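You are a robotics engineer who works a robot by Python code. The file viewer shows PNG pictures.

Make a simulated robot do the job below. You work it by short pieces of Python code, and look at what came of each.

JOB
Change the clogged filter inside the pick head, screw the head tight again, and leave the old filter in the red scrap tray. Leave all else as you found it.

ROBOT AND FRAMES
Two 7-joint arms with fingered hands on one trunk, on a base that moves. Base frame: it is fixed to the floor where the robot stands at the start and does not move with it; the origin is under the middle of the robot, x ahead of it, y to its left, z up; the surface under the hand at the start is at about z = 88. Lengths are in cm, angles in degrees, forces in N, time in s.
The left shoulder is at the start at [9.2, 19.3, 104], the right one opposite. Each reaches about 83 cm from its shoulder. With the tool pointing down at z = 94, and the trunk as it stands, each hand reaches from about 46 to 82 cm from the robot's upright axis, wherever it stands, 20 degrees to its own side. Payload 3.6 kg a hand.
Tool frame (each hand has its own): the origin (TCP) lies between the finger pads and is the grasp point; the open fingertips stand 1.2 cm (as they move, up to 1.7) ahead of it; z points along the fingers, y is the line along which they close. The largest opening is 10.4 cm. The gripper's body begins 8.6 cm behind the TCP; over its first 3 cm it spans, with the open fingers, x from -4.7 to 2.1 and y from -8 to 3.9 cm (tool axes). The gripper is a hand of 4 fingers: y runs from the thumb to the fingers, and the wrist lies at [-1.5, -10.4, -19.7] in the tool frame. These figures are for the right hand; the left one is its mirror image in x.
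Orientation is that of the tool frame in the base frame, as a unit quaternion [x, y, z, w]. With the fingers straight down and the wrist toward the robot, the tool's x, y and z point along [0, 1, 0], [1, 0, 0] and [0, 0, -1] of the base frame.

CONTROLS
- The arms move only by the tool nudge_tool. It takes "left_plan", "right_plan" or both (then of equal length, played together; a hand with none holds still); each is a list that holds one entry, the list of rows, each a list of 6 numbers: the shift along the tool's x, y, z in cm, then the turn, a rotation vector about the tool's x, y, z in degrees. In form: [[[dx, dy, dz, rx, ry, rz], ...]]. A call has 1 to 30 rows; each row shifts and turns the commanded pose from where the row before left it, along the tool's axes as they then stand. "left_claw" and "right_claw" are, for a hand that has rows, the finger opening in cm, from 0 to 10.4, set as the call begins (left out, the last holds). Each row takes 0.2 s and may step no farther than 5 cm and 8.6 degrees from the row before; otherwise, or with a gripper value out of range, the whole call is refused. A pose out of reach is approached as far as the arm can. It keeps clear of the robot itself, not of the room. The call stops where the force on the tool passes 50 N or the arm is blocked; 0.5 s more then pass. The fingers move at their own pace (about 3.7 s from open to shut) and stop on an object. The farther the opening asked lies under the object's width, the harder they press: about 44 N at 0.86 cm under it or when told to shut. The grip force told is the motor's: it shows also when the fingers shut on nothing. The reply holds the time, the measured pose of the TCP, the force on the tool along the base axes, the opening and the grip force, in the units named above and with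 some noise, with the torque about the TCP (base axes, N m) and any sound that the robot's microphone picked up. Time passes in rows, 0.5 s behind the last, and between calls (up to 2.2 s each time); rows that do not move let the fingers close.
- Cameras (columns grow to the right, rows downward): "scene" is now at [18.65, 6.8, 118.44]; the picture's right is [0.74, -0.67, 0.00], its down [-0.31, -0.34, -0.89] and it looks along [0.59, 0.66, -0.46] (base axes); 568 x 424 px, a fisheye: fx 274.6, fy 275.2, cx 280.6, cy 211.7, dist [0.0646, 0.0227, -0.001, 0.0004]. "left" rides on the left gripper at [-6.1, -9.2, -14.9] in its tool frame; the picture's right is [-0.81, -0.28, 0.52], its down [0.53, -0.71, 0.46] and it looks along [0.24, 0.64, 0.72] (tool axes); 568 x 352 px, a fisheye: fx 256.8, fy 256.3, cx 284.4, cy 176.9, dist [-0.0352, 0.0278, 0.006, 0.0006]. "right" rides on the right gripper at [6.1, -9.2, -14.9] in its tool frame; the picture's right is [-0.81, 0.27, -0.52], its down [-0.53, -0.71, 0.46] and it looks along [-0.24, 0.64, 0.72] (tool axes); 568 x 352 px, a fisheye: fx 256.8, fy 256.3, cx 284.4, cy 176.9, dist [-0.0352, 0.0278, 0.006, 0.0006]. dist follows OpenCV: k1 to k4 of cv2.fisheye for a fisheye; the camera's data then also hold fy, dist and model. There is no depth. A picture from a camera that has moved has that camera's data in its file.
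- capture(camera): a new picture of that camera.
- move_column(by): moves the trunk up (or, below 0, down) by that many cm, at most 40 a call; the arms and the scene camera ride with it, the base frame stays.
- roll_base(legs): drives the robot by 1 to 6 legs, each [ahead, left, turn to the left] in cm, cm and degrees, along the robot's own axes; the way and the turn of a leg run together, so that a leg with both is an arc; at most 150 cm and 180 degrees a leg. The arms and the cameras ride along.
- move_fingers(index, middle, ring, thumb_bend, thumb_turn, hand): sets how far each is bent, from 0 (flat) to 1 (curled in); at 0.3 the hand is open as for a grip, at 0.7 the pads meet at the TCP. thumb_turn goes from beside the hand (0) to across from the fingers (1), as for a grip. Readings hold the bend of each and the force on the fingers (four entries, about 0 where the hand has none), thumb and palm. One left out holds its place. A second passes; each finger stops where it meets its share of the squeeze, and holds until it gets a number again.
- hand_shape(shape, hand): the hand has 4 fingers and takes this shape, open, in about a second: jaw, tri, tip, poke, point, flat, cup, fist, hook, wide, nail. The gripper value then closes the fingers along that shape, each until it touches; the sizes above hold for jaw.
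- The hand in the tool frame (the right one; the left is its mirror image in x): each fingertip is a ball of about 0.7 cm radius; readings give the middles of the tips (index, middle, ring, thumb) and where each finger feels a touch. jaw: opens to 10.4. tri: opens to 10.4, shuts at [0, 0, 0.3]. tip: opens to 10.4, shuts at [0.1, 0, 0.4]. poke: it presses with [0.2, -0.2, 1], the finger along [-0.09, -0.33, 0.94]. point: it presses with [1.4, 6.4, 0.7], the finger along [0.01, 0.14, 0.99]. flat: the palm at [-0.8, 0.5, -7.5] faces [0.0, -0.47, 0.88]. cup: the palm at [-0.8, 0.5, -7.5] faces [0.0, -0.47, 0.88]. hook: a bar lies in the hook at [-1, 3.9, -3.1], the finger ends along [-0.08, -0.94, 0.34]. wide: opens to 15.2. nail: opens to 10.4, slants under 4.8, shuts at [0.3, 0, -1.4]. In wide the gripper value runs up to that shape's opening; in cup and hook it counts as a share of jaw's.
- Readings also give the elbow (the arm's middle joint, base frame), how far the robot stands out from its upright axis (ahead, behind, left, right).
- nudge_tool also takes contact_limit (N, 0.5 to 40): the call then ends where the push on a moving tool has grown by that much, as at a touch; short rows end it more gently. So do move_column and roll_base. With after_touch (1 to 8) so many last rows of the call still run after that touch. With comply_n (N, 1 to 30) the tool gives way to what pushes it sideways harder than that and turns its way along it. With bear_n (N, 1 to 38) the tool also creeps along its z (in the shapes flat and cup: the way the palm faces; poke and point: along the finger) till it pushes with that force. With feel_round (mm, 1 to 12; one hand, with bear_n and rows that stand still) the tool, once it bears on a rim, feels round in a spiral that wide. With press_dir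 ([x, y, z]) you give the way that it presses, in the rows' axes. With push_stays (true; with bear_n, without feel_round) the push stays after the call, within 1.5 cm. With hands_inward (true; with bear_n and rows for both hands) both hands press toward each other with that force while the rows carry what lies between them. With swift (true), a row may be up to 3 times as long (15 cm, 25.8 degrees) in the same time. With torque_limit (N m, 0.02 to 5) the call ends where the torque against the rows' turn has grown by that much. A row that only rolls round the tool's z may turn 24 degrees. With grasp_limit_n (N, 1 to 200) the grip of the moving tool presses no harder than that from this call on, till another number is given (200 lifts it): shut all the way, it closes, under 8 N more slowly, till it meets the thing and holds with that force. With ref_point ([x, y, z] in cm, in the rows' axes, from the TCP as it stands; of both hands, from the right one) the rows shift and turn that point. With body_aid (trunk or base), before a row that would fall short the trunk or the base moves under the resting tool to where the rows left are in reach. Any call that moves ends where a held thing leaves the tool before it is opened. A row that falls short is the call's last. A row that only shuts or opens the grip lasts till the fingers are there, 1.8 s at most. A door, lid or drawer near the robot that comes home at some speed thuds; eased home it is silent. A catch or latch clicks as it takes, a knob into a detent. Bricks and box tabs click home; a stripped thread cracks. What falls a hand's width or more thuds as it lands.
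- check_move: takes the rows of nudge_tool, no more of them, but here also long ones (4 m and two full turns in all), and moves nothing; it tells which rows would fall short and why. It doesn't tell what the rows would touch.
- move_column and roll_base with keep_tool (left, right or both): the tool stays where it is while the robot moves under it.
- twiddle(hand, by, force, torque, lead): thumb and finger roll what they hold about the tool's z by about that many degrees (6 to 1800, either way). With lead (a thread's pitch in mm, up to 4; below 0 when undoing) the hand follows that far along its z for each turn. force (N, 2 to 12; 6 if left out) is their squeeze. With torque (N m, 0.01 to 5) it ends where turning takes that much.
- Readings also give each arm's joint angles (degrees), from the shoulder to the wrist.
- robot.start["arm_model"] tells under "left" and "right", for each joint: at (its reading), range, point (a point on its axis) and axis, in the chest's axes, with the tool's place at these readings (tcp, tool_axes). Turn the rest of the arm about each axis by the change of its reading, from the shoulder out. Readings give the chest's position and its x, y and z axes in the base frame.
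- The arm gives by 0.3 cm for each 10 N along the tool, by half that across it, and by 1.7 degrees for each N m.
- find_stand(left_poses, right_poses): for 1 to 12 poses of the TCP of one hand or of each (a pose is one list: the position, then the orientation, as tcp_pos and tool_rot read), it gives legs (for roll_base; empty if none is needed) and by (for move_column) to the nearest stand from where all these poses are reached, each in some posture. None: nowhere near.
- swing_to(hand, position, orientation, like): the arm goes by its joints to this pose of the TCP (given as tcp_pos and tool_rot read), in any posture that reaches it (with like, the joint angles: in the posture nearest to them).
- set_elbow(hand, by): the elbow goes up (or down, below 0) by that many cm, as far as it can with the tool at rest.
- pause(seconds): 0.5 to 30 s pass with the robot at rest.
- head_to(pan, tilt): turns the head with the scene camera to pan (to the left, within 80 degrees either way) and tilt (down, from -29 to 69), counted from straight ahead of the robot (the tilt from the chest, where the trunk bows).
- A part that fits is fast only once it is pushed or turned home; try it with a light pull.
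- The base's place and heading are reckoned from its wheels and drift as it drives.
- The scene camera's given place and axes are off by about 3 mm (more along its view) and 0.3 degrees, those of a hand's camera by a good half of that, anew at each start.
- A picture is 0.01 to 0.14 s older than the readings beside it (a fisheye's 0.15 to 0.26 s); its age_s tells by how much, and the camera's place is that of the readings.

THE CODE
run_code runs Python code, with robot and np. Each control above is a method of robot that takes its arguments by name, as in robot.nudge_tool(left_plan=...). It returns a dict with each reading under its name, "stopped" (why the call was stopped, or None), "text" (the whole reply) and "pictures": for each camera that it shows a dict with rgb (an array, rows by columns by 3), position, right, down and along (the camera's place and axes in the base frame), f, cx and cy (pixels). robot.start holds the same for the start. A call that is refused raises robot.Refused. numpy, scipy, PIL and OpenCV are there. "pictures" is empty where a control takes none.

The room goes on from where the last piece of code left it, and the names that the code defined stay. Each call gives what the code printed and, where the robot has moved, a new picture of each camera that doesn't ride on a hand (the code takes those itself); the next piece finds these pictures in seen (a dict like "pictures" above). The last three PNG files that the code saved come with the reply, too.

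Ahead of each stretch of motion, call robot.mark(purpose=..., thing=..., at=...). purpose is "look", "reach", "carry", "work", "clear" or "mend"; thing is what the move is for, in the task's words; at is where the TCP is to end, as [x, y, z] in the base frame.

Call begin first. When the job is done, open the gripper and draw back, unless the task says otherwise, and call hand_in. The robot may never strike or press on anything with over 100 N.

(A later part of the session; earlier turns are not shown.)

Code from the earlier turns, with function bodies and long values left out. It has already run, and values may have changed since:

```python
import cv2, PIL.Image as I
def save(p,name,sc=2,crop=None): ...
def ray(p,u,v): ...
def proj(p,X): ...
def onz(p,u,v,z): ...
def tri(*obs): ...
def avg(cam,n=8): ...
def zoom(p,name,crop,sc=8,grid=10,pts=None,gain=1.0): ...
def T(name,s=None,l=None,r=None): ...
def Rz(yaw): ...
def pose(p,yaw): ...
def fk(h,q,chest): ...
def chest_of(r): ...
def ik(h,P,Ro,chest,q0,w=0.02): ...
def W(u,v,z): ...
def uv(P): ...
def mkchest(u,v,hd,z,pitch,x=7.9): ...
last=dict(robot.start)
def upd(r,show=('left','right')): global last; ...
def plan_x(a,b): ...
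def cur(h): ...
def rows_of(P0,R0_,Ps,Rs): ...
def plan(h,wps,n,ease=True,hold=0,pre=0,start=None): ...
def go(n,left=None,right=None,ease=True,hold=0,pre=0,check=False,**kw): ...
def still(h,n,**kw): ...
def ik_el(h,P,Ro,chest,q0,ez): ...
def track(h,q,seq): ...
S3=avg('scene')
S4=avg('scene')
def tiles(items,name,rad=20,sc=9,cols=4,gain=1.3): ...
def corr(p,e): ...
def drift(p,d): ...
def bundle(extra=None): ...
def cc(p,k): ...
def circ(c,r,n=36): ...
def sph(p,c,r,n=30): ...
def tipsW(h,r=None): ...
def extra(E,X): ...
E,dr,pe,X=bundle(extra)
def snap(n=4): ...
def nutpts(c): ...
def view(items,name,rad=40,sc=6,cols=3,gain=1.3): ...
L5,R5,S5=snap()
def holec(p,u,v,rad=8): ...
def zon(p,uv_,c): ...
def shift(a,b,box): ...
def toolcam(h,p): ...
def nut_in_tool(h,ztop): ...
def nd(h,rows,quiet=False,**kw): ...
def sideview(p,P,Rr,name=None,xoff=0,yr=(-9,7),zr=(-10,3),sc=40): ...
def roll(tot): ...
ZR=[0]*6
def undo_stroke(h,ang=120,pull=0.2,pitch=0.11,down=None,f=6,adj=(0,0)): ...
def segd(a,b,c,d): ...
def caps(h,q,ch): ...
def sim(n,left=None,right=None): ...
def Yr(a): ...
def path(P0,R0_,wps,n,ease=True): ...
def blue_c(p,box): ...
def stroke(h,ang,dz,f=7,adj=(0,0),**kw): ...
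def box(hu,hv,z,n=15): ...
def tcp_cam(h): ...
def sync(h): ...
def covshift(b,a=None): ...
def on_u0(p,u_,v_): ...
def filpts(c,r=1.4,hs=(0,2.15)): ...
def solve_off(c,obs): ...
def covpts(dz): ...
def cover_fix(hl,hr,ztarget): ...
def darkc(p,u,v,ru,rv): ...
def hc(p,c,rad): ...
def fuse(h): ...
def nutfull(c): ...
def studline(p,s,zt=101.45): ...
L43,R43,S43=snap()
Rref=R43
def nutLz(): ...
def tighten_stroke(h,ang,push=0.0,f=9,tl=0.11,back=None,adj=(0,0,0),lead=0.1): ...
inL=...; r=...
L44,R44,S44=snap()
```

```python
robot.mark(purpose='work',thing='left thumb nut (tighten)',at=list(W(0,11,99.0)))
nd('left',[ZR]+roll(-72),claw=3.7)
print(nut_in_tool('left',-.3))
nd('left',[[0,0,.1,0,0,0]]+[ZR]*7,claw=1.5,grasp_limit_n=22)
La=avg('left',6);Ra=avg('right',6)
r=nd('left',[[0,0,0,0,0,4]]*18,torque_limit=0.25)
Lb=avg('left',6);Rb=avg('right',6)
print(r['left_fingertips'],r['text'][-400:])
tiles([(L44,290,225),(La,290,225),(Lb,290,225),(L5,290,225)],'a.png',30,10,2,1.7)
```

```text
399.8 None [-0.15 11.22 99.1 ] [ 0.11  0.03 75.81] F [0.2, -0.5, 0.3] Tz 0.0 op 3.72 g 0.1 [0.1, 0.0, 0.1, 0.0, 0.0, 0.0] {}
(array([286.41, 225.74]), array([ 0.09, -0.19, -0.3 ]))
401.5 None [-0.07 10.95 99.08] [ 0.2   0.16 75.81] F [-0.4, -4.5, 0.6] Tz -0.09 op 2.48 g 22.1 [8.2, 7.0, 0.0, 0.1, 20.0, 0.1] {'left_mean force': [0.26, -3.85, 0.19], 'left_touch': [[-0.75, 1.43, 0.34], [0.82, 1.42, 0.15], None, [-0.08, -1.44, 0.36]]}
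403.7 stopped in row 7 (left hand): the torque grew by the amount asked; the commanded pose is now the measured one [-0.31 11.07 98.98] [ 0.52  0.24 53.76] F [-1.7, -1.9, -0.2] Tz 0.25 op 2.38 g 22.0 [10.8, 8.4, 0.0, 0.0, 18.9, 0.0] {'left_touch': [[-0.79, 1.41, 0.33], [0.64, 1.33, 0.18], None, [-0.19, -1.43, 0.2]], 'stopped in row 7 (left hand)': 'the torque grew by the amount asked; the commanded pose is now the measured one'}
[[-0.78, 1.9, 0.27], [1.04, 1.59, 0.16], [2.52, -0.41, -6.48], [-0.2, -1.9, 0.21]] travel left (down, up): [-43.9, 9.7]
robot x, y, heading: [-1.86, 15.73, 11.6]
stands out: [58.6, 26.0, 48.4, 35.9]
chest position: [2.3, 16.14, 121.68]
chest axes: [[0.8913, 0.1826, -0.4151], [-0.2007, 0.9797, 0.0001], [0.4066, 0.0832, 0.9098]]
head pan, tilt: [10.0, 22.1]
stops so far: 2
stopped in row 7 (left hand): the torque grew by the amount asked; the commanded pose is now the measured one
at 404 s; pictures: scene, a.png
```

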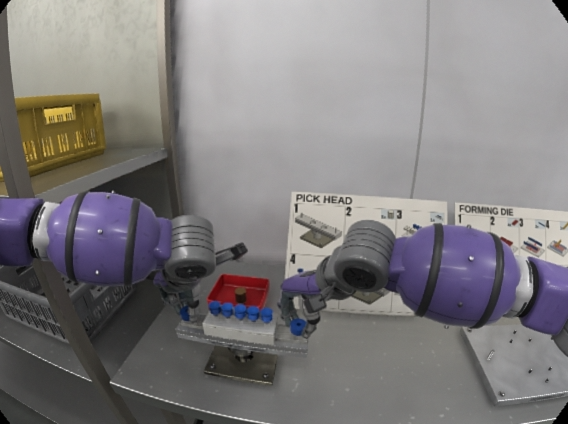

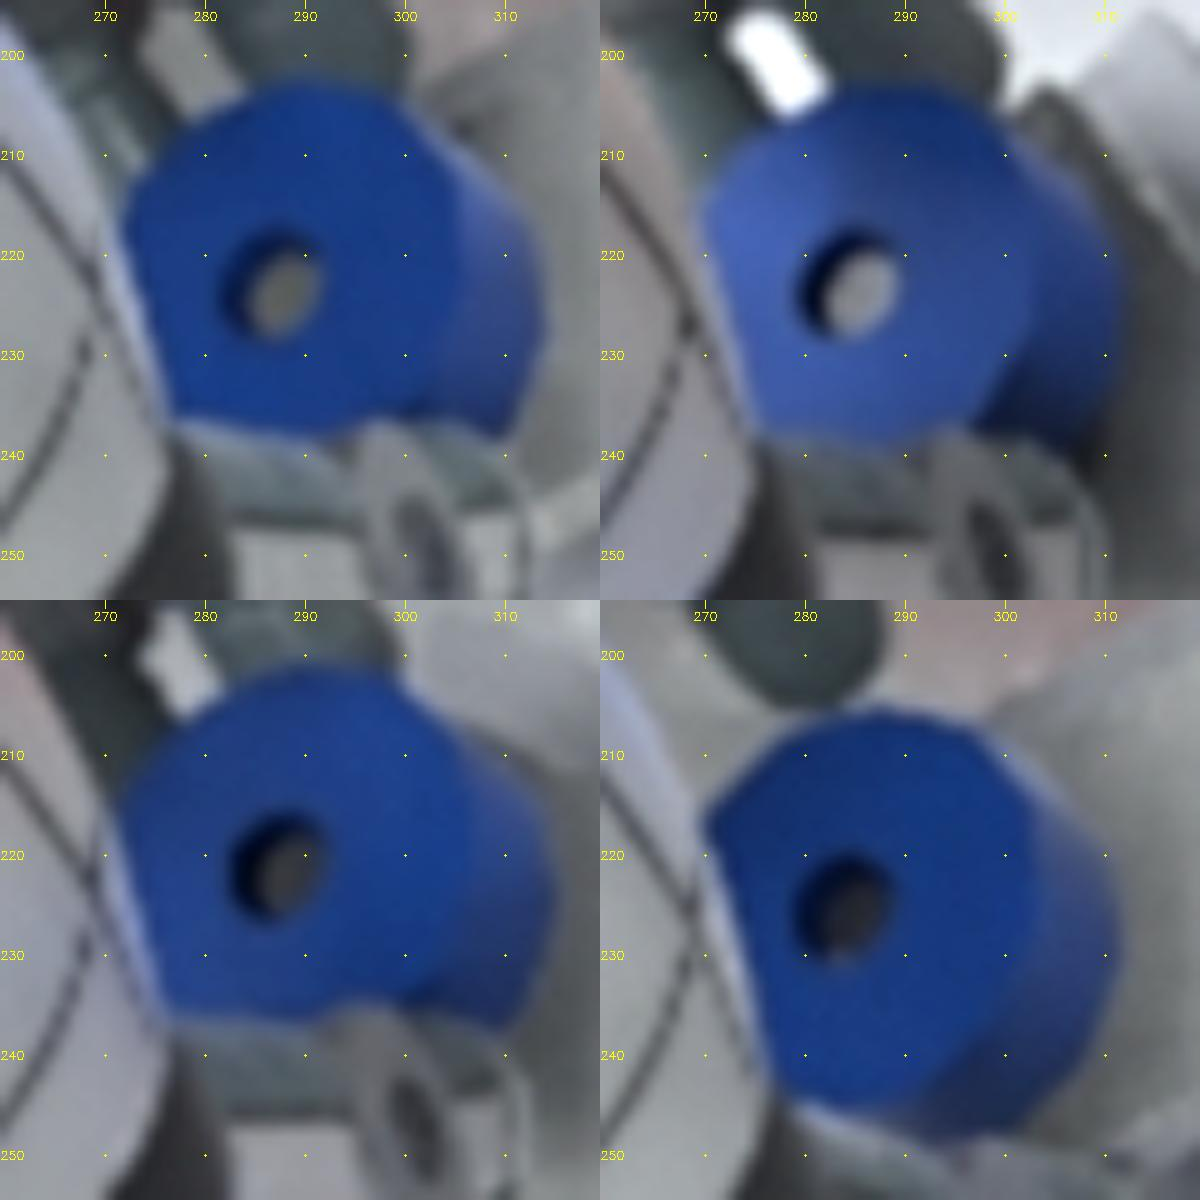

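```python
robot.mark(purpose='clear',thing='left thumb nut',at=list(W(-13,14,106)))
nd('left',[ZR],claw=4.1)
wl=[(W(-.25,11.05,102.5),Yr(50)),(W(-4,11.5,105),Yr(28)),(W(-13,14,106),Yr(0))]
sim(14,left=wl);print(np.abs(plan('left',wl,14)[0]).max(0))
go(14,left=wl)
L45,R45,S45=snap()
save(L45,'a.png',2)
print(nut_in_tool('right',-.3),uv(last['right_tcp_pos']),last['right_wrist_force'],last['right_finger forces'],uv(tcp_cam('right')[0]))
view([(p,W(0,-11,99.3),nutpts(W(0,-11,99.8))) for p in (L45,R45,S45)],'b.png',28,9,3,1.4)
```

```text
405.2 None [-0.31 11.25 98.8 ] [ 0.57  0.14 53.29] F [0.0, -0.4, -0.3] Tz 0.02 op 4.17 g 0.1 [0.0, 0.0, 0.0, 0.0, 0.0, 0.0] {'left_mean force': [-0.67, -0.73, 0.39]}
left end q [ 151.   91. -114.  139.   70.  -74.   51.] max err 0.0 elbow [-44.06  35.27 121.06]
post [5.8 5.9 6.  5.7 5.5 5.7 6.2 6.9 7.6 8.2 8.9 9.1 8.8 8.7]
arms (np.float64(8.029895462521468), 'cam', 'hand', 0)
[1.01 1.35 1.37 0.01 0.25 6.26]
t 408.5 stopped: None
   right_touch : [[0.59, 1.54, 0.37], [-0.64, 1.57, 0.35], None, [-0.24, -1.36, 0.33]]
   left joints allow a turn about the tool's z of : [220.0, -110.0]
   stops so far : 2
  left pos [ 31.2   52.23 106.03] uv [-13.1   13.62 106.03] rot [ 0.    0.   12.91] F [0.3, 0.4, 0.7] T [0.02, -0.01, 0.0] open 4.17 grip 0.0
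     ff [0.0, 0.0, 0.0, 0.0, 0.0, 0.1] tips [[-0.76, 2.67, 0.34], [0.93, 2.73, 0.53], [2.46, -0.72, -5.48], [0.0, -2.89, 0.27]] q [147.2, 90.6, -110.6, 139.2, 70.1, -74.7, 52.6] elbow [-43.63  35.15 121.43]
(array([282.4 , 220.58]), array([-0.13,  0.37, -0.3 ])) [ -0.26 -11.16  99.52] [-1.7, 1.0, -0.4] [4.3, 4.0, 0.0, 0.1, 7.3, 0.1] [ -0.32 -11.01  99.73]
at 409 s; pictures: scene, a.png, b.png
```

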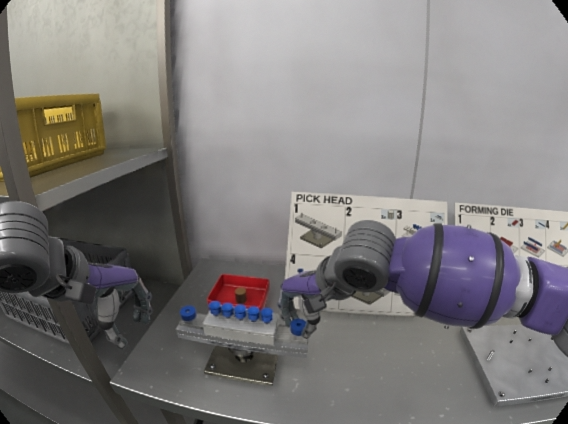

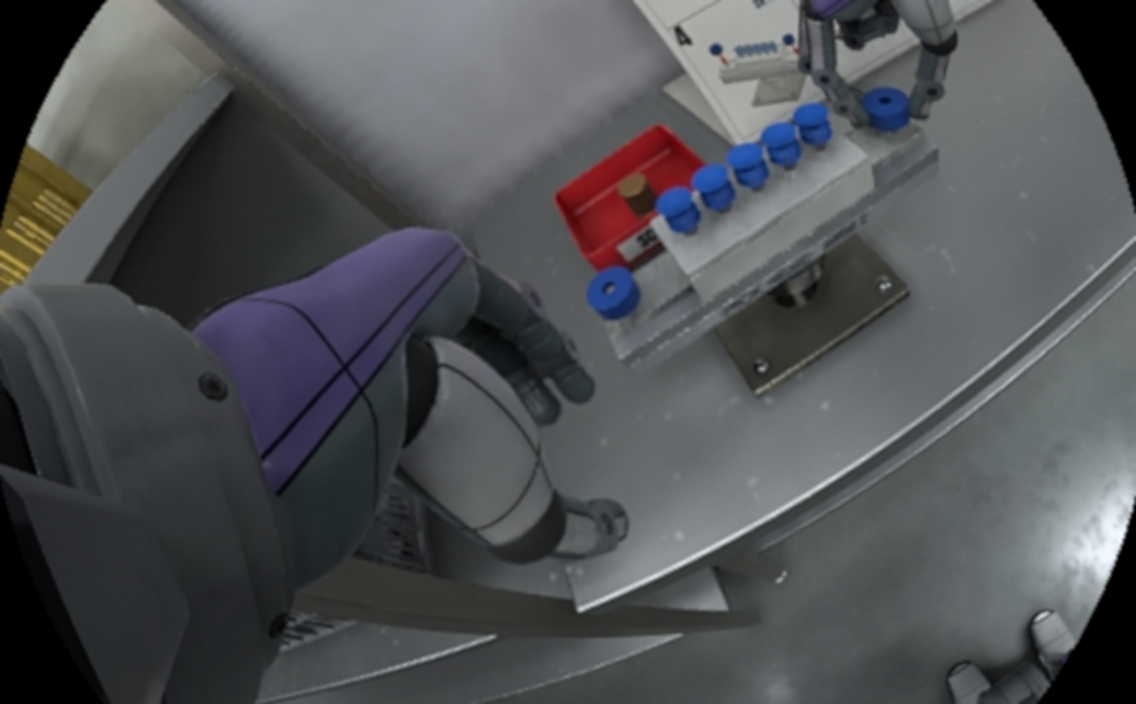

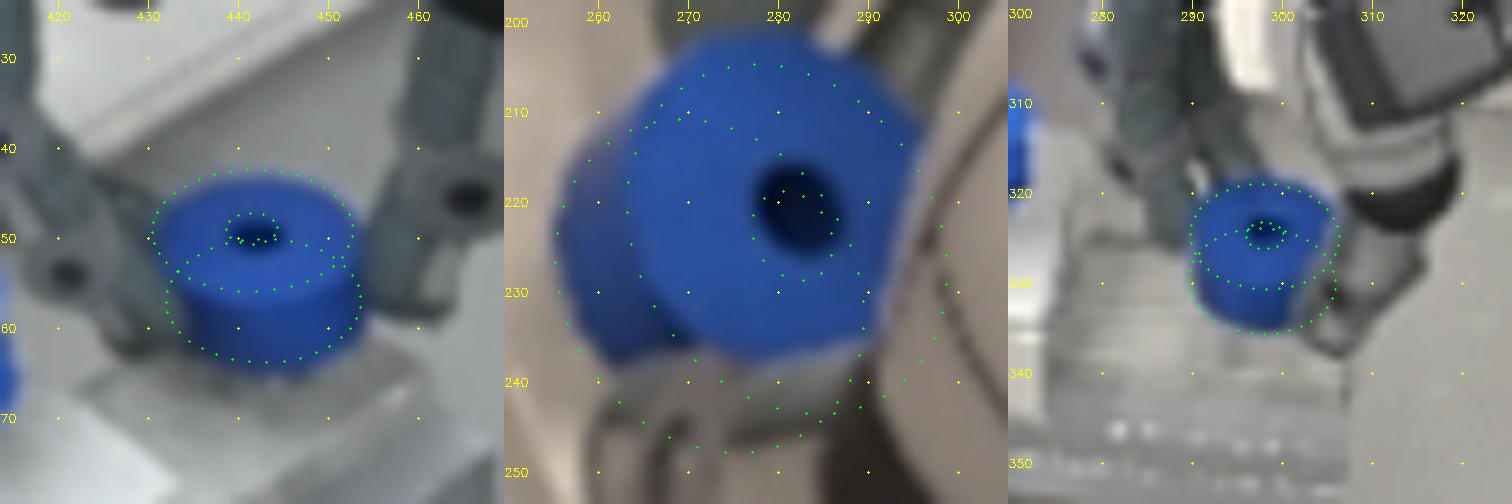

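```python
robot.mark(purpose='work',thing='right thumb nut (screw on)',at=list(W(0,-11,99.0)))
def nutRz():
    b=avg('left',4);s=shift(L45,b,(325,55,415,120));hb=darkc(b,442.3+s[0],50.5+s[1],5,4)
    return (hb-s).round(2),uv(zon(L45,hb-s,X['nR'])).round(2)
print(nutRz())
r=nd('right',[[.03,.1,.15,0,0,0]]+[[0,0,0,0,0,a] for a in (6,14,20,20,20,20,20,10)],torque_limit=0.13,grasp_limit_n=7);inR=130
print('   ',inR,nut_in_tool('right',-.3),nutRz())
if not r['stopped'] and np.abs(r['right_wrist_force']).max()<6:
    for i in range(2):
        r=tighten_stroke('right',130,push=.2,f=7,tl=.13);inR+=130
        print('   ',inR,nut_in_tool('right',-.3),nutRz())
        if r['stopped'] or np.abs(r['right_wrist_force']).max()>6:break
L46,R46,S46=snap()
tiles([(L45,442,53),(L46,442,53),(R46,280,222),(S45,298,327),(S46,298,327)],'a.png',28,8,3,1.5)
```

```text
(array([441.98,  49.64]), array([ -0.02, -11.04,  99.67]))
410.8 None [ -0.11 -10.9   99.61] [  0.54   0.39 -86.6 ] F [2.0, 3.6, 1.4] Tz -0.01 op 2.68 g 7.1 [2.5, 1.9, 0.0, 0.1, 6.3, 0.1] {'right_touch': [[0.64, 1.41, 0.29], [-0.76, 1.39, 0.25], None, [-0.26, -1.53, 0.29]]}
    130 (array([284.08, 221.92]), array([-0.29,  0.34, -0.3 ])) (array([442.21,  49.95]), array([ -0.04, -11.06,  99.62]))
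414.5 None [ -0.33 -11.01  99.52] [-0.13 -0.47 44.05] F [-0.2, 0.1, 0.3] Tz 0.02 op 3.69 g 0.2 [0.0, 0.1, 0.0, 0.0, 0.0, 0.0] {}
416.1 None [ -0.27 -10.9   99.49] [-0.03 -0.41 43.83] F [-0.6, 0.1, 2.6] Tz 0.02 op 2.49 g 7.1 [3.4, 2.6, 0.0, 0.0, 6.4, 0.0] {'right_touch': [[0.54, 1.38, 0.4], [-0.75, 1.44, 0.48], None, [-0.11, -1.46, 0.27]]}
418.0 None [ -0.01 -11.03  99.52] [  0.44   0.27 -86.6 ] F [0.4, 2.0, 2.1] Tz 0.01 op 2.48 g 6.8 [2.6, 2.4, 0.0, 0.0, 6.6, 0.0] {'right_touch': [[0.67, 1.45, 0.38], [-0.81, 1.43, 0.44], None, [-0.02, -1.46, 0.26]]}
    260 (array([282.8 , 222.92]), array([-0.22,  0.21, -0.3 ])) (array([442.23,  50.31]), array([ -0.04, -11.06,  99.56]))
420.8 None [ -0.1  -11.08  99.19] [-0.39 -0.48 44.2 ] F [1.0, -0.9, -0.3] Tz 0.03 op 3.76 g 0.2 [0.0, 0.1, 0.0, 0.0, 0.1, 0.0] {}
422.5 None [ -0.14 -11.09  99.44] [-0.23 -0.52 43.73] F [0.2, 0.9, 2.0] Tz 0.03 op 2.44 g 7.2 [3.7, 3.4, 0.0, 0.1, 6.4, 0.1] {'right_touch': [[0.68, 1.5, 0.42], [-0.59, 1.54, 0.4], None, [0.02, -1.52, 0.32]]}
424.4 None [ -0.3  -10.99  99.39] [  0.33   0.14 -86.26] F [-1.6, -0.7, 0.3] Tz 0.04 op 2.35 g 6.9 [3.9, 3.0, 0.1, 0.0, 6.3, 0.0] {'right_touch': [[0.59, 1.33, 0.39], [-0.43, 1.52, 0.42], None, [-0.12, -1.42, 0.29]]}
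    390 (array([282.81, 221.17]), array([-0.17,  0.34, -0.3 ])) (array([442.29,  50.36]), array([ -0.04, -11.06,  99.55]))
at 424 s; pictures: scene, a.png
```

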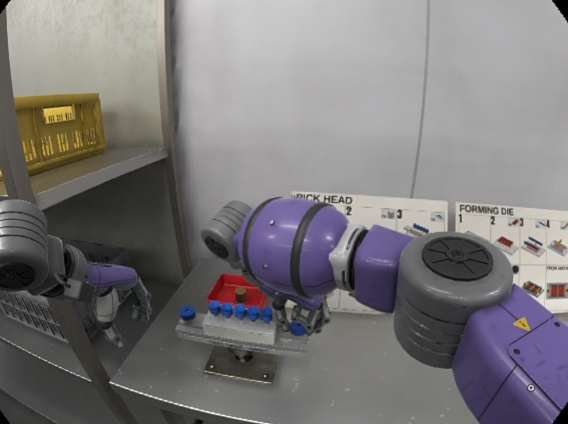

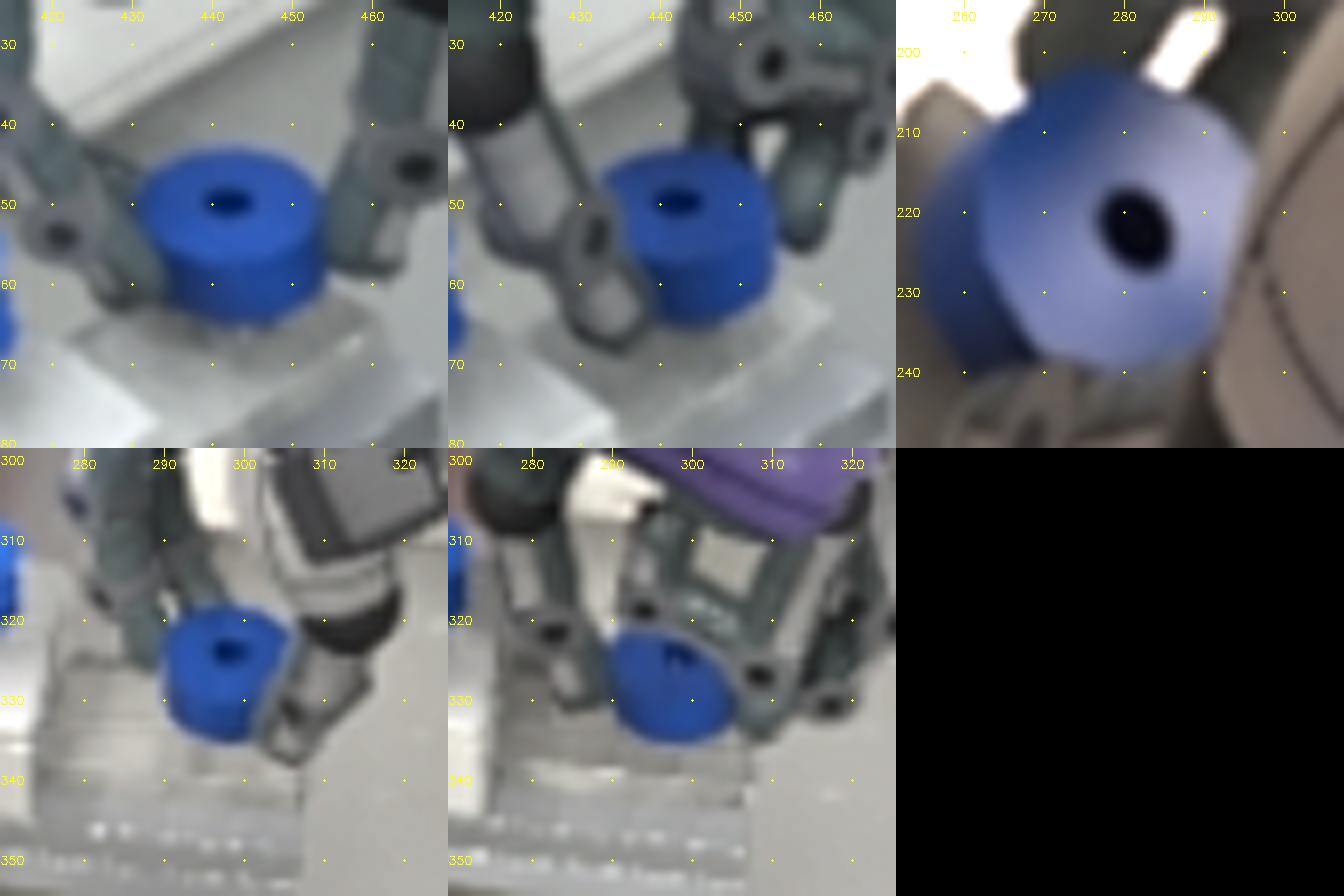

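```python
for i in range(10):
    r=tighten_stroke('right',130,adj=(0,0,-.08 if i==0 else 0));inR+=130
    print('   ',inR,nut_in_tool('right',-.3),nutRz())
    if r['stopped'] or np.abs(r['right_wrist_force']).max()>6 or r['right_wrist_torque'][2]>.09:break
L47,R47,S47=snap()
tiles([(L45,442,53),(L47,442,53),(R47,280,222),(R5,280,222)],'a.png',28,8,2,1.5)
```

```text
427.2 None [ -0.13 -11.2   99.33] [-0.39 -0.48 43.73] F [0.4, 1.0, -0.2] Tz 0.0 op 3.57 g 0.0 [0.0, 0.0, 0.0, 0.0, 0.0, 0.0] {}
429.1 None [ -0.1  -11.18  99.28] [-0.09 -0.31 43.36] F [-0.5, -2.0, -0.7] Tz -0.03 op 2.52 g 9.4 [3.9, 2.3, 0.0, 0.0, 7.7, 0.1] {'right_mean force': [0.2, -1.52, -0.12], 'right_touch': [[0.82, 1.45, 0.4], [-0.62, 1.27, 0.3], None, [0.01, -1.51, 0.19]]}
431.1 None [ -0.25 -10.95  99.31] [  0.22   0.13 -86.13] F [-2.3, -1.1, -0.2] Tz 0.03 op 2.2 g 8.4 [5.0, 2.8, 0.1, 0.0, 7.2, 0.1] {'right_touch': [[0.7, 1.4, 0.39], [-0.58, 1.32, 0.48], None, [0.02, -1.37, 0.31]]}
    520 (array([281.49, 220.57]), array([-0.06,  0.33, -0.3 ])) (array([442.17,  50.71]), array([ -0.03, -11.04,  99.49]))
434.0 None [ -0.15 -10.76  99.46] [-0.23 -0.52 43.84] F [0.0, 0.4, -0.4] Tz 0.03 op 3.55 g 0.1 [0.0, 0.0, 0.1, 0.0, 0.1, 0.0] {}
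435.9 None [ -0.24 -11.    99.44] [-0.07 -0.57 43.58] F [-0.5, -1.0, 0.1] Tz -0.05 op 2.44 g 9.3 [3.8, 2.0, 0.0, 0.0, 6.6, 0.1] {'right_mean force': [-0.66, -1.05, 0.02], 'right_touch': [[0.7, 1.31, 0.46], [-0.56, 1.43, 0.28], None, [0.16, -1.48, 0.28]]}
437.7 None [ -0.19 -11.06  99.3 ] [  0.22   0.13 -86.71] F [1.6, -0.1, -0.1] Tz 0.03 op 2.55 g 9.2 [5.4, 2.5, 0.1, 0.1, 7.3, 0.0] {'right_touch': [[0.7, 1.38, 0.41], [-0.68, 1.22, 0.26], None, [0.06, -1.55, 0.29]]}
    650 (array([282.48, 221.21]), array([-0.15,  0.33, -0.3 ])) (array([442.49,  50.96]), array([ -0.05, -11.07,  99.45]))
440.7 None [ -0.13 -11.    99.31] [-0.19 -0.37 43.72] F [1.0, 0.1, -0.1] Tz -0.03 op 3.65 g 0.0 [0.0, 0.0, 0.1, 0.0, 0.0, 0.0] {}
442.3 None [ -0.14 -11.04  99.26] [-0.17 -0.62 43.84] F [-1.3, -0.8, 0.4] Tz 0.01 op 2.52 g 6.0 [2.7, 2.1, 0.1, 0.0, 5.4, 0.0] {'right_mean force': [-0.05, -1.05, 0.07], 'right_touch': [[0.72, 1.36, 0.4], [-0.71, 1.27, 0.38], None, [0.04, -1.46, 0.32]]}
444.2 None [ -0.28 -11.05  99.22] [  0.32   0.26 -86.37] F [-1.7, 3.2, -0.1] Tz 0.04 op 2.35 g 8.8 [2.8, 2.4, 0.0, 0.0, 7.7, 0.1] {'right_touch': [[0.72, 1.35, 0.39], [-0.7, 1.3, 0.36], None, [0.02, -1.58, 0.22]]}
    780 (array([281.36, 222.22]), array([-0.09,  0.2 , -0.3 ])) (array([442.3 ,  51.24]), array([ -0.03, -11.05,  99.41]))
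447.1 None [ -0.3  -11.19  99.42] [-0.13 -0.47 43.94] F [0.9, 0.6, 0.9] Tz 0.01 op 3.65 g 0.0 [0.0, 0.0, 0.0, 0.0, 0.1, 0.0] {}
449.0 None [ -0.34 -11.09  99.2 ] [-0.09 -0.31 43.58] F [-1.4, -0.4, 0.5] Tz -0.02 op 2.42 g 9.2 [3.6, 3.8, 0.1, 0.1, 8.0, 0.0] {'right_mean force': [-0.97, -0.83, -0.21], 'right_touch': [[0.65, 1.45, 0.38], [-0.72, 1.42, 0.32], None, [-0.14, -1.39, 0.29]]}
450.8 None [ -0.09 -10.97  99.25] [  0.22   0.13 -86.6 ] F [4.0, 2.6, -0.6] Tz 0.03 op 2.35 g 9.5 [4.2, 3.2, 0.1, 0.0, 7.8, 0.1] {'right_touch': [[0.63, 1.36, 0.35], [-0.73, 1.39, 0.31], None, [-0.12, -1.52, 0.32]]}
    910 (array([282.76, 221.63]), array([-0.18,  0.31, -0.3 ])) (array([442.75,  51.66]), array([ -0.06, -11.09,  99.33]))
454.0 None [ -0.3  -10.97  99.21] [-0.34 -0.32 44.05] F [0.0, -0.5, -0.7] Tz -0.02 op 3.67 g 0.1 [0.0, 0.0, 0.1, 0.1, 0.1, 0.1] {}
456.3 None [ -0.32 -11.09  99.03] [-0.04 -0.16 43.58] F [-0.9, -0.4, -0.2] Tz -0.03 op 2.65 g 8.5 [3.0, 2.7, 0.0, 0.1, 7.0, 0.0] {'right_mean force': [-0.79, -1.17, 0.35], 'right_touch': [[0.65, 1.45, 0.44], [-0.82, 1.54, 0.27], None, [-0.17, -1.4, 0.29]]}
458.2 None [ -0.2  -10.9   99.24] [  0.44   0.27 -86.83] F [3.5, 3.4, 0.0] Tz 0.05 op 2.53 g 8.6 [4.4, 2.5, 0.1, 0.1, 8.2, 0.0] {'right_touch': [[0.68, 1.49, 0.37], [-0.82, 1.45, 0.4], None, [-0.01, -1.38, 0.24]]}
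    1040 (array([281.66, 221.07]), array([-0.08,  0.3 , -0.3 ])) (array([442.48,  51.67]), array([ -0.04, -11.06,  99.34]))
461.5 None [ -0.31 -10.9   99.17] [-0.19 -0.37 43.83] F [0.3, 0.3, 0.0] Tz 0.01 op 3.58 g 0.1 [0.1, 0.0, 0.0, 0.0, 0.0, 0.1] {}
463.4 None [ -0.21 -10.97  99.22] [-0.09 -0.31 43.83] F [-0.2, -0.2, 0.7] Tz -0.01 op 2.52 g 9.1 [3.5, 3.6, 0.0, 0.0, 8.3, 0.0] {'right_mean force': [-1.1, -0.71, 0.07], 'right_touch': [[0.51, 1.56, 0.44], [-0.69, 1.4, 0.31], None, [-0.05, -1.44, 0.32]]}
465.3 None [ -0.19 -10.95  99.2 ] [  0.32   0.26 -86.37] F [-0.2, -0.2, -0.7] Tz 0.03 op 2.47 g 9.2 [4.0, 4.2, 0.0, 0.1, 8.0, 0.0] {'right_touch': [[0.44, 1.55, 0.45], [-0.7, 1.46, 0.32], None, [-0.12, -1.51, 0.35]]}
    1170 (array([281.49, 222.92]), array([-0.12,  0.16, -0.3 ])) (array([442.56,  52.06]), array([ -0.04, -11.06,  99.27]))
468.2 None [ -0.22 -11.1   99.17] [-0.29 -0.42 43.94] F [-0.3, -0.2, -0.3] Tz -0.05 op 3.61 g 0.0 [0.1, 0.1, 0.1, 0.0, 0.0, 0.1] {}
469.9 None [ -0.15 -11.06  99.15] [-0.19 -0.37 43.47] F [-0.3, -1.7, 0.3] Tz 0.02 op 2.49 g 9.6 [4.3, 3.0, 0.0, 0.0, 7.7, 0.1] {'right_mean force': [-0.2, -0.81, 0.0], 'right_touch': [[0.7, 1.61, 0.36], [-0.48, 1.47, 0.3], None, [0.03, -1.53, 0.33]]}
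471.8 None [ -0.26 -11.    99.11] [  0.32   0.26 -86.49] F [0.4, 0.7, 0.0] Tz 0.0 op 2.33 g 6.1 [4.9, 2.4, 0.0, 0.0, 7.9, 0.1] {'right_touch': [[0.81, 1.38, 0.43], [-0.54, 1.49, 0.31], None, [-0.01, -1.58, 0.28]]}
    1300 (array([280.26, 222.7 ]), array([-0.02,  0.12, -0.3 ])) (array([442.57,  51.46]), array([ -0.05, -11.07,  99.37]))
474.7 None [ -0.03 -10.95  99.28] [-0.29 -0.43 43.73] F [-0.3, 0.2, -0.6] Tz -0.02 op 3.55 g 0.0 [0.1, 0.0, 0.0, 0.0, 0.0, 0.0] {}
476.6 None [ -0.19 -10.96  99.06] [-0.24 -0.27 43.47] F [-0.2, -0.8, 0.3] Tz 0.0 op 2.46 g 9.3 [4.6, 3.4, 0.0, 0.0, 8.2, 0.0] {'right_mean force': [0.42, -0.69, 0.5], 'right_touch': [[0.78, 1.43, 0.37], [-0.59, 1.56, 0.42], None, [0.1, -1.52, 0.32]]}
478.6 None [ -0.31 -10.98  99.15] [  0.23   0.02 -86.37] F [-0.7, 3.0, 0.1] Tz 0.02 op 2.4 g 8.8 [4.1, 3.0, 0.0, 0.1, 8.8, 0.0] {'right_touch': [[0.88, 1.43, 0.43], [-0.62, 1.46, 0.38], None, [0.12, -1.5, 0.31]]}
    1430 (array([281.35, 222.67]), array([-0.1 ,  0.17, -0.3 ])) (array([442.61,  50.92]), array([ -0.06, -11.09,  99.46]))
481.5 None [ -0.36 -11.03  99.21] [-0.29 -0.43 43.84] F [0.0, -0.6, 0.2] Tz -0.01 op 3.73 g 0.0 [0.1, 0.0, 0.0, 0.0, 0.0, 0.0] {}
483.6 None [ -0.32 -11.01  99.08] [-0.28 -0.43 43.47] F [1.3, 2.1, 1.4] Tz 0.04 op 2.51 g 9.1 [4.8, 4.5, 0.1, 0.1, 7.1, 0.1] {'right_mean force': [1.14, 0.85, -0.13], 'right_touch': [[0.7, 1.37, 0.47], [-0.68, 1.42, 0.43], None, [0.12, -1.58, 0.2]]}
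485.5 None [ -0.35 -11.01  99.01] [  0.01  -0.11 -86.49] F [-1.4, -2.3, 0.0] Tz 0.08 op 2.26 g 8.9 [6.0, 3.0, 0.0, 0.1, 8.2, 0.0] {'right_touch': [[0.86, 1.41, 0.44], [-0.58, 1.23, 0.42], None, [0.02, -1.41, 0.34]]}
    1560 (array([277.73, 221.2 ]), array([ 0.2 ,  0.12, -0.3 ])) (array([443.19,  50.82]), array([ -0.11, -11.15,  99.47]))
488.3 None [ -0.21 -11.14  99.22] [-0.39 -0.48 43.84] F [0.4, -0.2, -0.2] Tz 0.01 op 3.88 g 0.0 [0.1, 0.0, 0.0, 0.1, 0.0, 0.1] {}
490.5 None [ -0.25 -11.09  99.  ] [-0.18 -0.37 43.36] F [0.1, -0.4, -0.6] Tz -0.01 op 2.63 g 6.5 [1.4, 3.2, 0.1, 0.1, 4.9, 0.0] {'right_mean force': [0.39, -0.38, 0.22], 'right_touch': [[0.74, 1.41, 0.36], [-0.65, 1.5, 0.42], None, [-0.02, -1.51, 0.25]]}
492.3 stopped in row 6 (right hand): the torque grew by the amount asked; the commanded pose is now the measured one [ -0.45 -11.21  99.05] [  0.66  -0.24 -56.3 ] F [-2.7, -3.1, -0.3] Tz 0.15 op 2.43 g 8.6 [5.5, 3.4, 0.0, 0.0, 10.2, 0.1] {'right_touch': [[0.64, 1.53, 0.46], [-0.69, 1.21, 0.37], None, [0.11, -1.61, 0.22]], 'stopped in row 6 (right hand)': 'the torque grew by the amount asked; the commanded pose is now the measured one'}
    1690 (array([278.44, 221.46]), array([ 0.14,  0.13, -0.3 ])) (array([449.3 ,  46.64]), array([ -0.72, -11.81, 100.1 ]))
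at 492 s; pictures: scene, a.png
```

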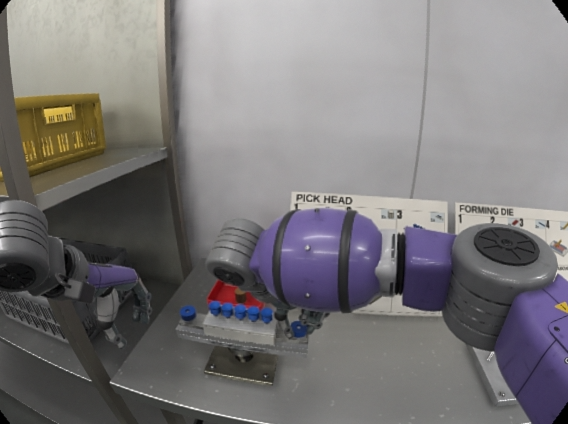

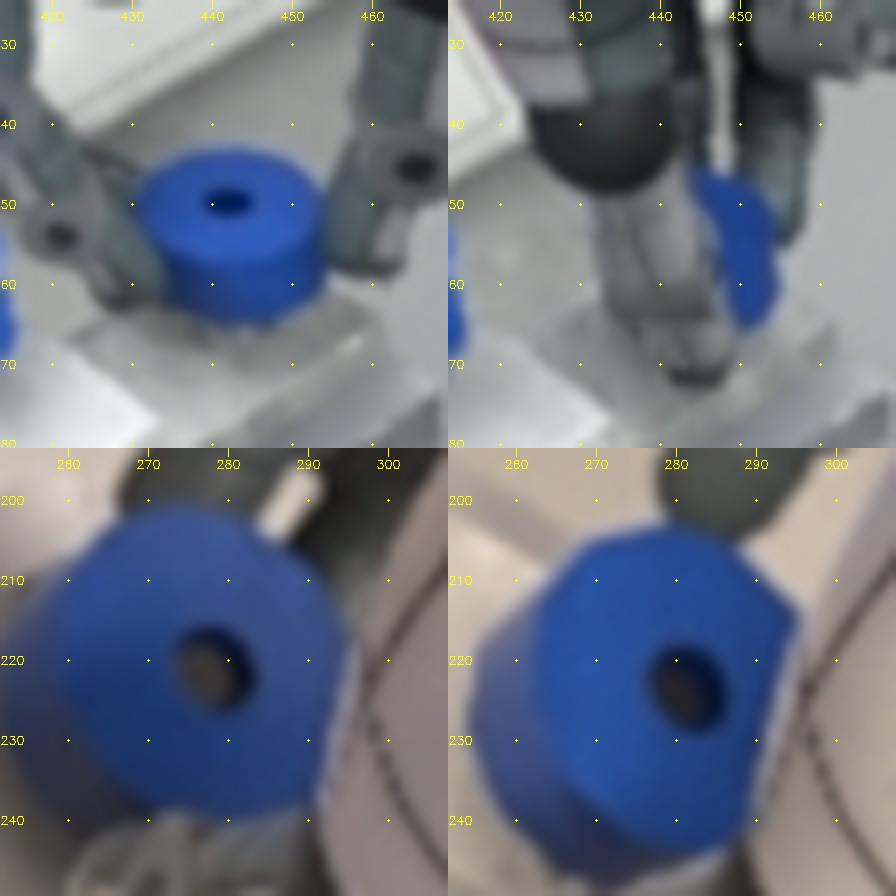

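```python
robot.mark(purpose='work',thing='right thumb nut (tighten)',at=list(W(0,-11,99.0)))
fuse('right');P,Rr=cur('right');d=Rr.inv().apply(W(-.2,-11.03,99.05)-P);print(d)
nd('right',[list(d)+[0,0,0]]+[ZR]*4+roll(-66),claw=3.7)
g,o=nut_in_tool('right',-.3);print(g,o)
adj=np.clip(o[:2]-np.array([-.08,.2]),-.2,.2)*.7
nd('right',[[adj[0],adj[1],0,0,0,0]]+[ZR]*7,claw=1.5,grasp_limit_n=22)
Ra=avg('right',6)
r=nd('right',[[0,0,0,0,0,4]]*18,torque_limit=0.25)
Rb=avg('right',6)
print(r['right_fingertips'],r['right_wrist_torque'])
tiles([(R47,280,222),(Ra,280,222),(Rb,280,222),(R5,280,222)],'a.png',30,10,2,1.7)
```

```text
[0.29 0.05 0.02]
494.5 None [ -0.15 -11.12  99.06] [ 0.34 -0.64 10.03] F [-0.4, -0.6, -0.7] Tz -0.02 op 3.75 g 0.0 [0.0, 0.0, 0.0, 0.0, 0.0, 0.1] {}
[280.26 224.7 ] [-0.07 -0.03 -0.3 ]
496.2 None [ -0.31 -11.2   98.88] [ 0.42 -0.56  9.62] F [-0.8, -1.2, -0.4] Tz -0.08 op 2.23 g 22.4 [10.3, 8.7, 0.0, 0.0, 18.9, 0.1] {'right_mean force': [0.34, -0.56, -0.06], 'right_touch': [[0.89, 1.48, 0.4], [-0.62, 1.4, 0.34], None, [0.07, -1.42, 0.28]]}
498.2 stopped in row 6 (right hand): the torque grew by the amount asked; the commanded pose is now the measured one [ -0.27 -11.04  98.99] [  0.71  -0.59 -11.36] F [0.0, -1.2, -0.8] Tz 0.3 op 2.1 g 22.6 [11.5, 9.3, 0.0, 0.0, 22.7, 0.0] {'right_touch': [[0.88, 1.25, 0.32], [-0.7, 1.33, 0.37], None, [-0.3, -1.47, 0.25]], 'stopped in row 6 (right hand)': 'the torque grew by the amount asked; the commanded pose is now the measured one'}
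[[1.02, 1.78, 0.24], [-0.82, 1.82, 0.28], [-2.48, -0.46, -6.56], [-0.43, -1.84, 0.2]] [0.0, 0.0, 0.3]
at 498 s; pictures: scene, a.png
```

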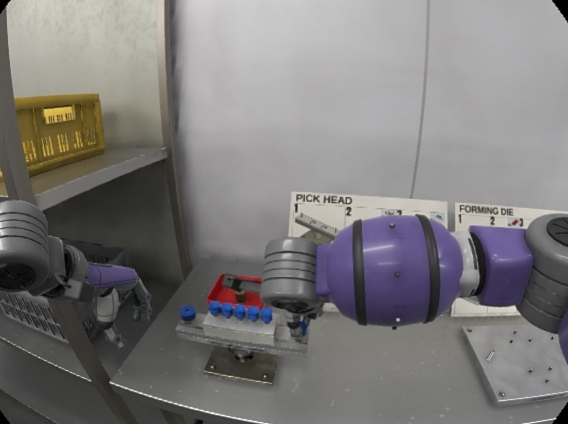

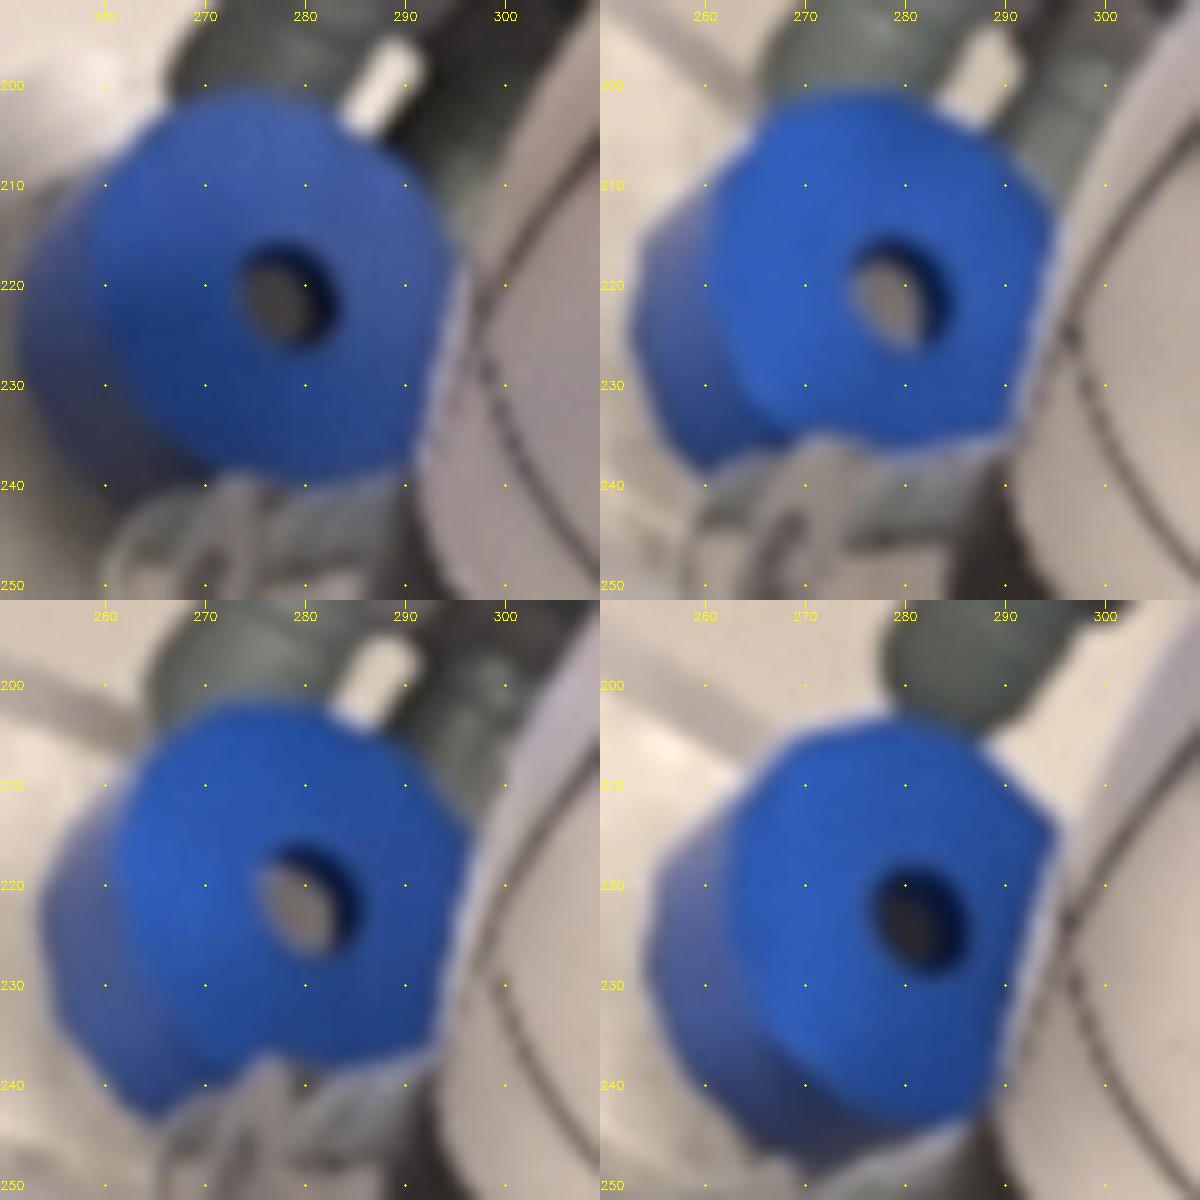

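```python
robot.mark(purpose='clear',thing='right thumb nut',at=list(W(-11,-16,108)))
nd('right',[ZR],claw=4.2)
wr=[(W(-.27,-11.05,103),Yr(-11)),(W(-11,-16,108),Yr(0))]
sim(10,right=wr)
r=go(10,right=wr,hold=1)
L48,R48,S48=snap(8)
pp=np.vstack([nutpts(X['nL']),nutpts(X['nR']),box(2.65,6.8,99.26),box(2.65,6.8,96.4)[:15]])
zoom(L48,'a.png',(265,30,485,205),6,10,pts=pp)
save(R48,'b.png',2)
s=shift(S4,S48,(195,350,290,395));print(s)
a=S4['rgb'][265:390,165:320];b=S48['rgb'][265:390,165:320]
I.fromarray(cv2.resize(np.hstack([a,b]),None,fx=5,fy=5,interpolation=cv2.INTER_CUBIC)).save('c.png')
print('nutL',shift(S4,S48,(179,305,197,322))-s,'nutR',shift(S4,S48,(290,327,308,339))-s,'cups',shift(S4,S48,(207,305,272,325))-s,'tray',shift(S3,S48,(207,272,232,298))-shift(S3,S48,(195,350,290,395)))
```

```text
499.8 None [ -0.26 -10.94  99.02] [  0.77  -0.5  -11.68] F [0.8, 0.8, 1.2] Tz 0.0 op 4.4 g 0.0 [0.0, 0.2, 0.0, 0.1, 0.1, 0.0] {'right_mean force': [-0.03, -0.6, -0.08]}
right end q [ 132.   26.  -93.  127. -111.   90.  -80.] max err 0.0 elbow [-20.19 -46.35 129.75]
post [9.1 9.1 9.1 9.1 9.1 9.1 9.1 9.1 9.1 9.1]
arms (np.float64(11.55307484812528), 'cam', 'cam', 6)
t 502.3 stopped: None
   right joints allow a turn about the tool's z of : [290.0, -70.0]
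   stops so far : 2
  right pos [ 39.61  23.77 107.95] uv [-11.21 -16.   107.95] rot [ 0.02  0.16 12.66] F [-0.3, -0.2, -0.1] T [0.0, 0.02, -0.02] open 4.4 grip 0.0
     ff [0.1, 0.1, 0.0, 0.1, 0.1, 0.0] tips [[0.96, 2.76, 0.41], [-0.81, 2.74, 0.35], [-2.52, -0.7, -5.52], [-0.03, -3.01, 0.21]] q [132.0, 26.7, -92.6, 127.0, -110.8, 90.7, -80.4] elbow [-20.56 -46.45 129.53]
[-0.05  0.13]
nutL [-0.18  1.  ] nutR [-0.18  0.66] cups [0.85 0.32] tray [0.   0.31]
at 502 s; pictures: scene, a.png, b.png, c.png
```

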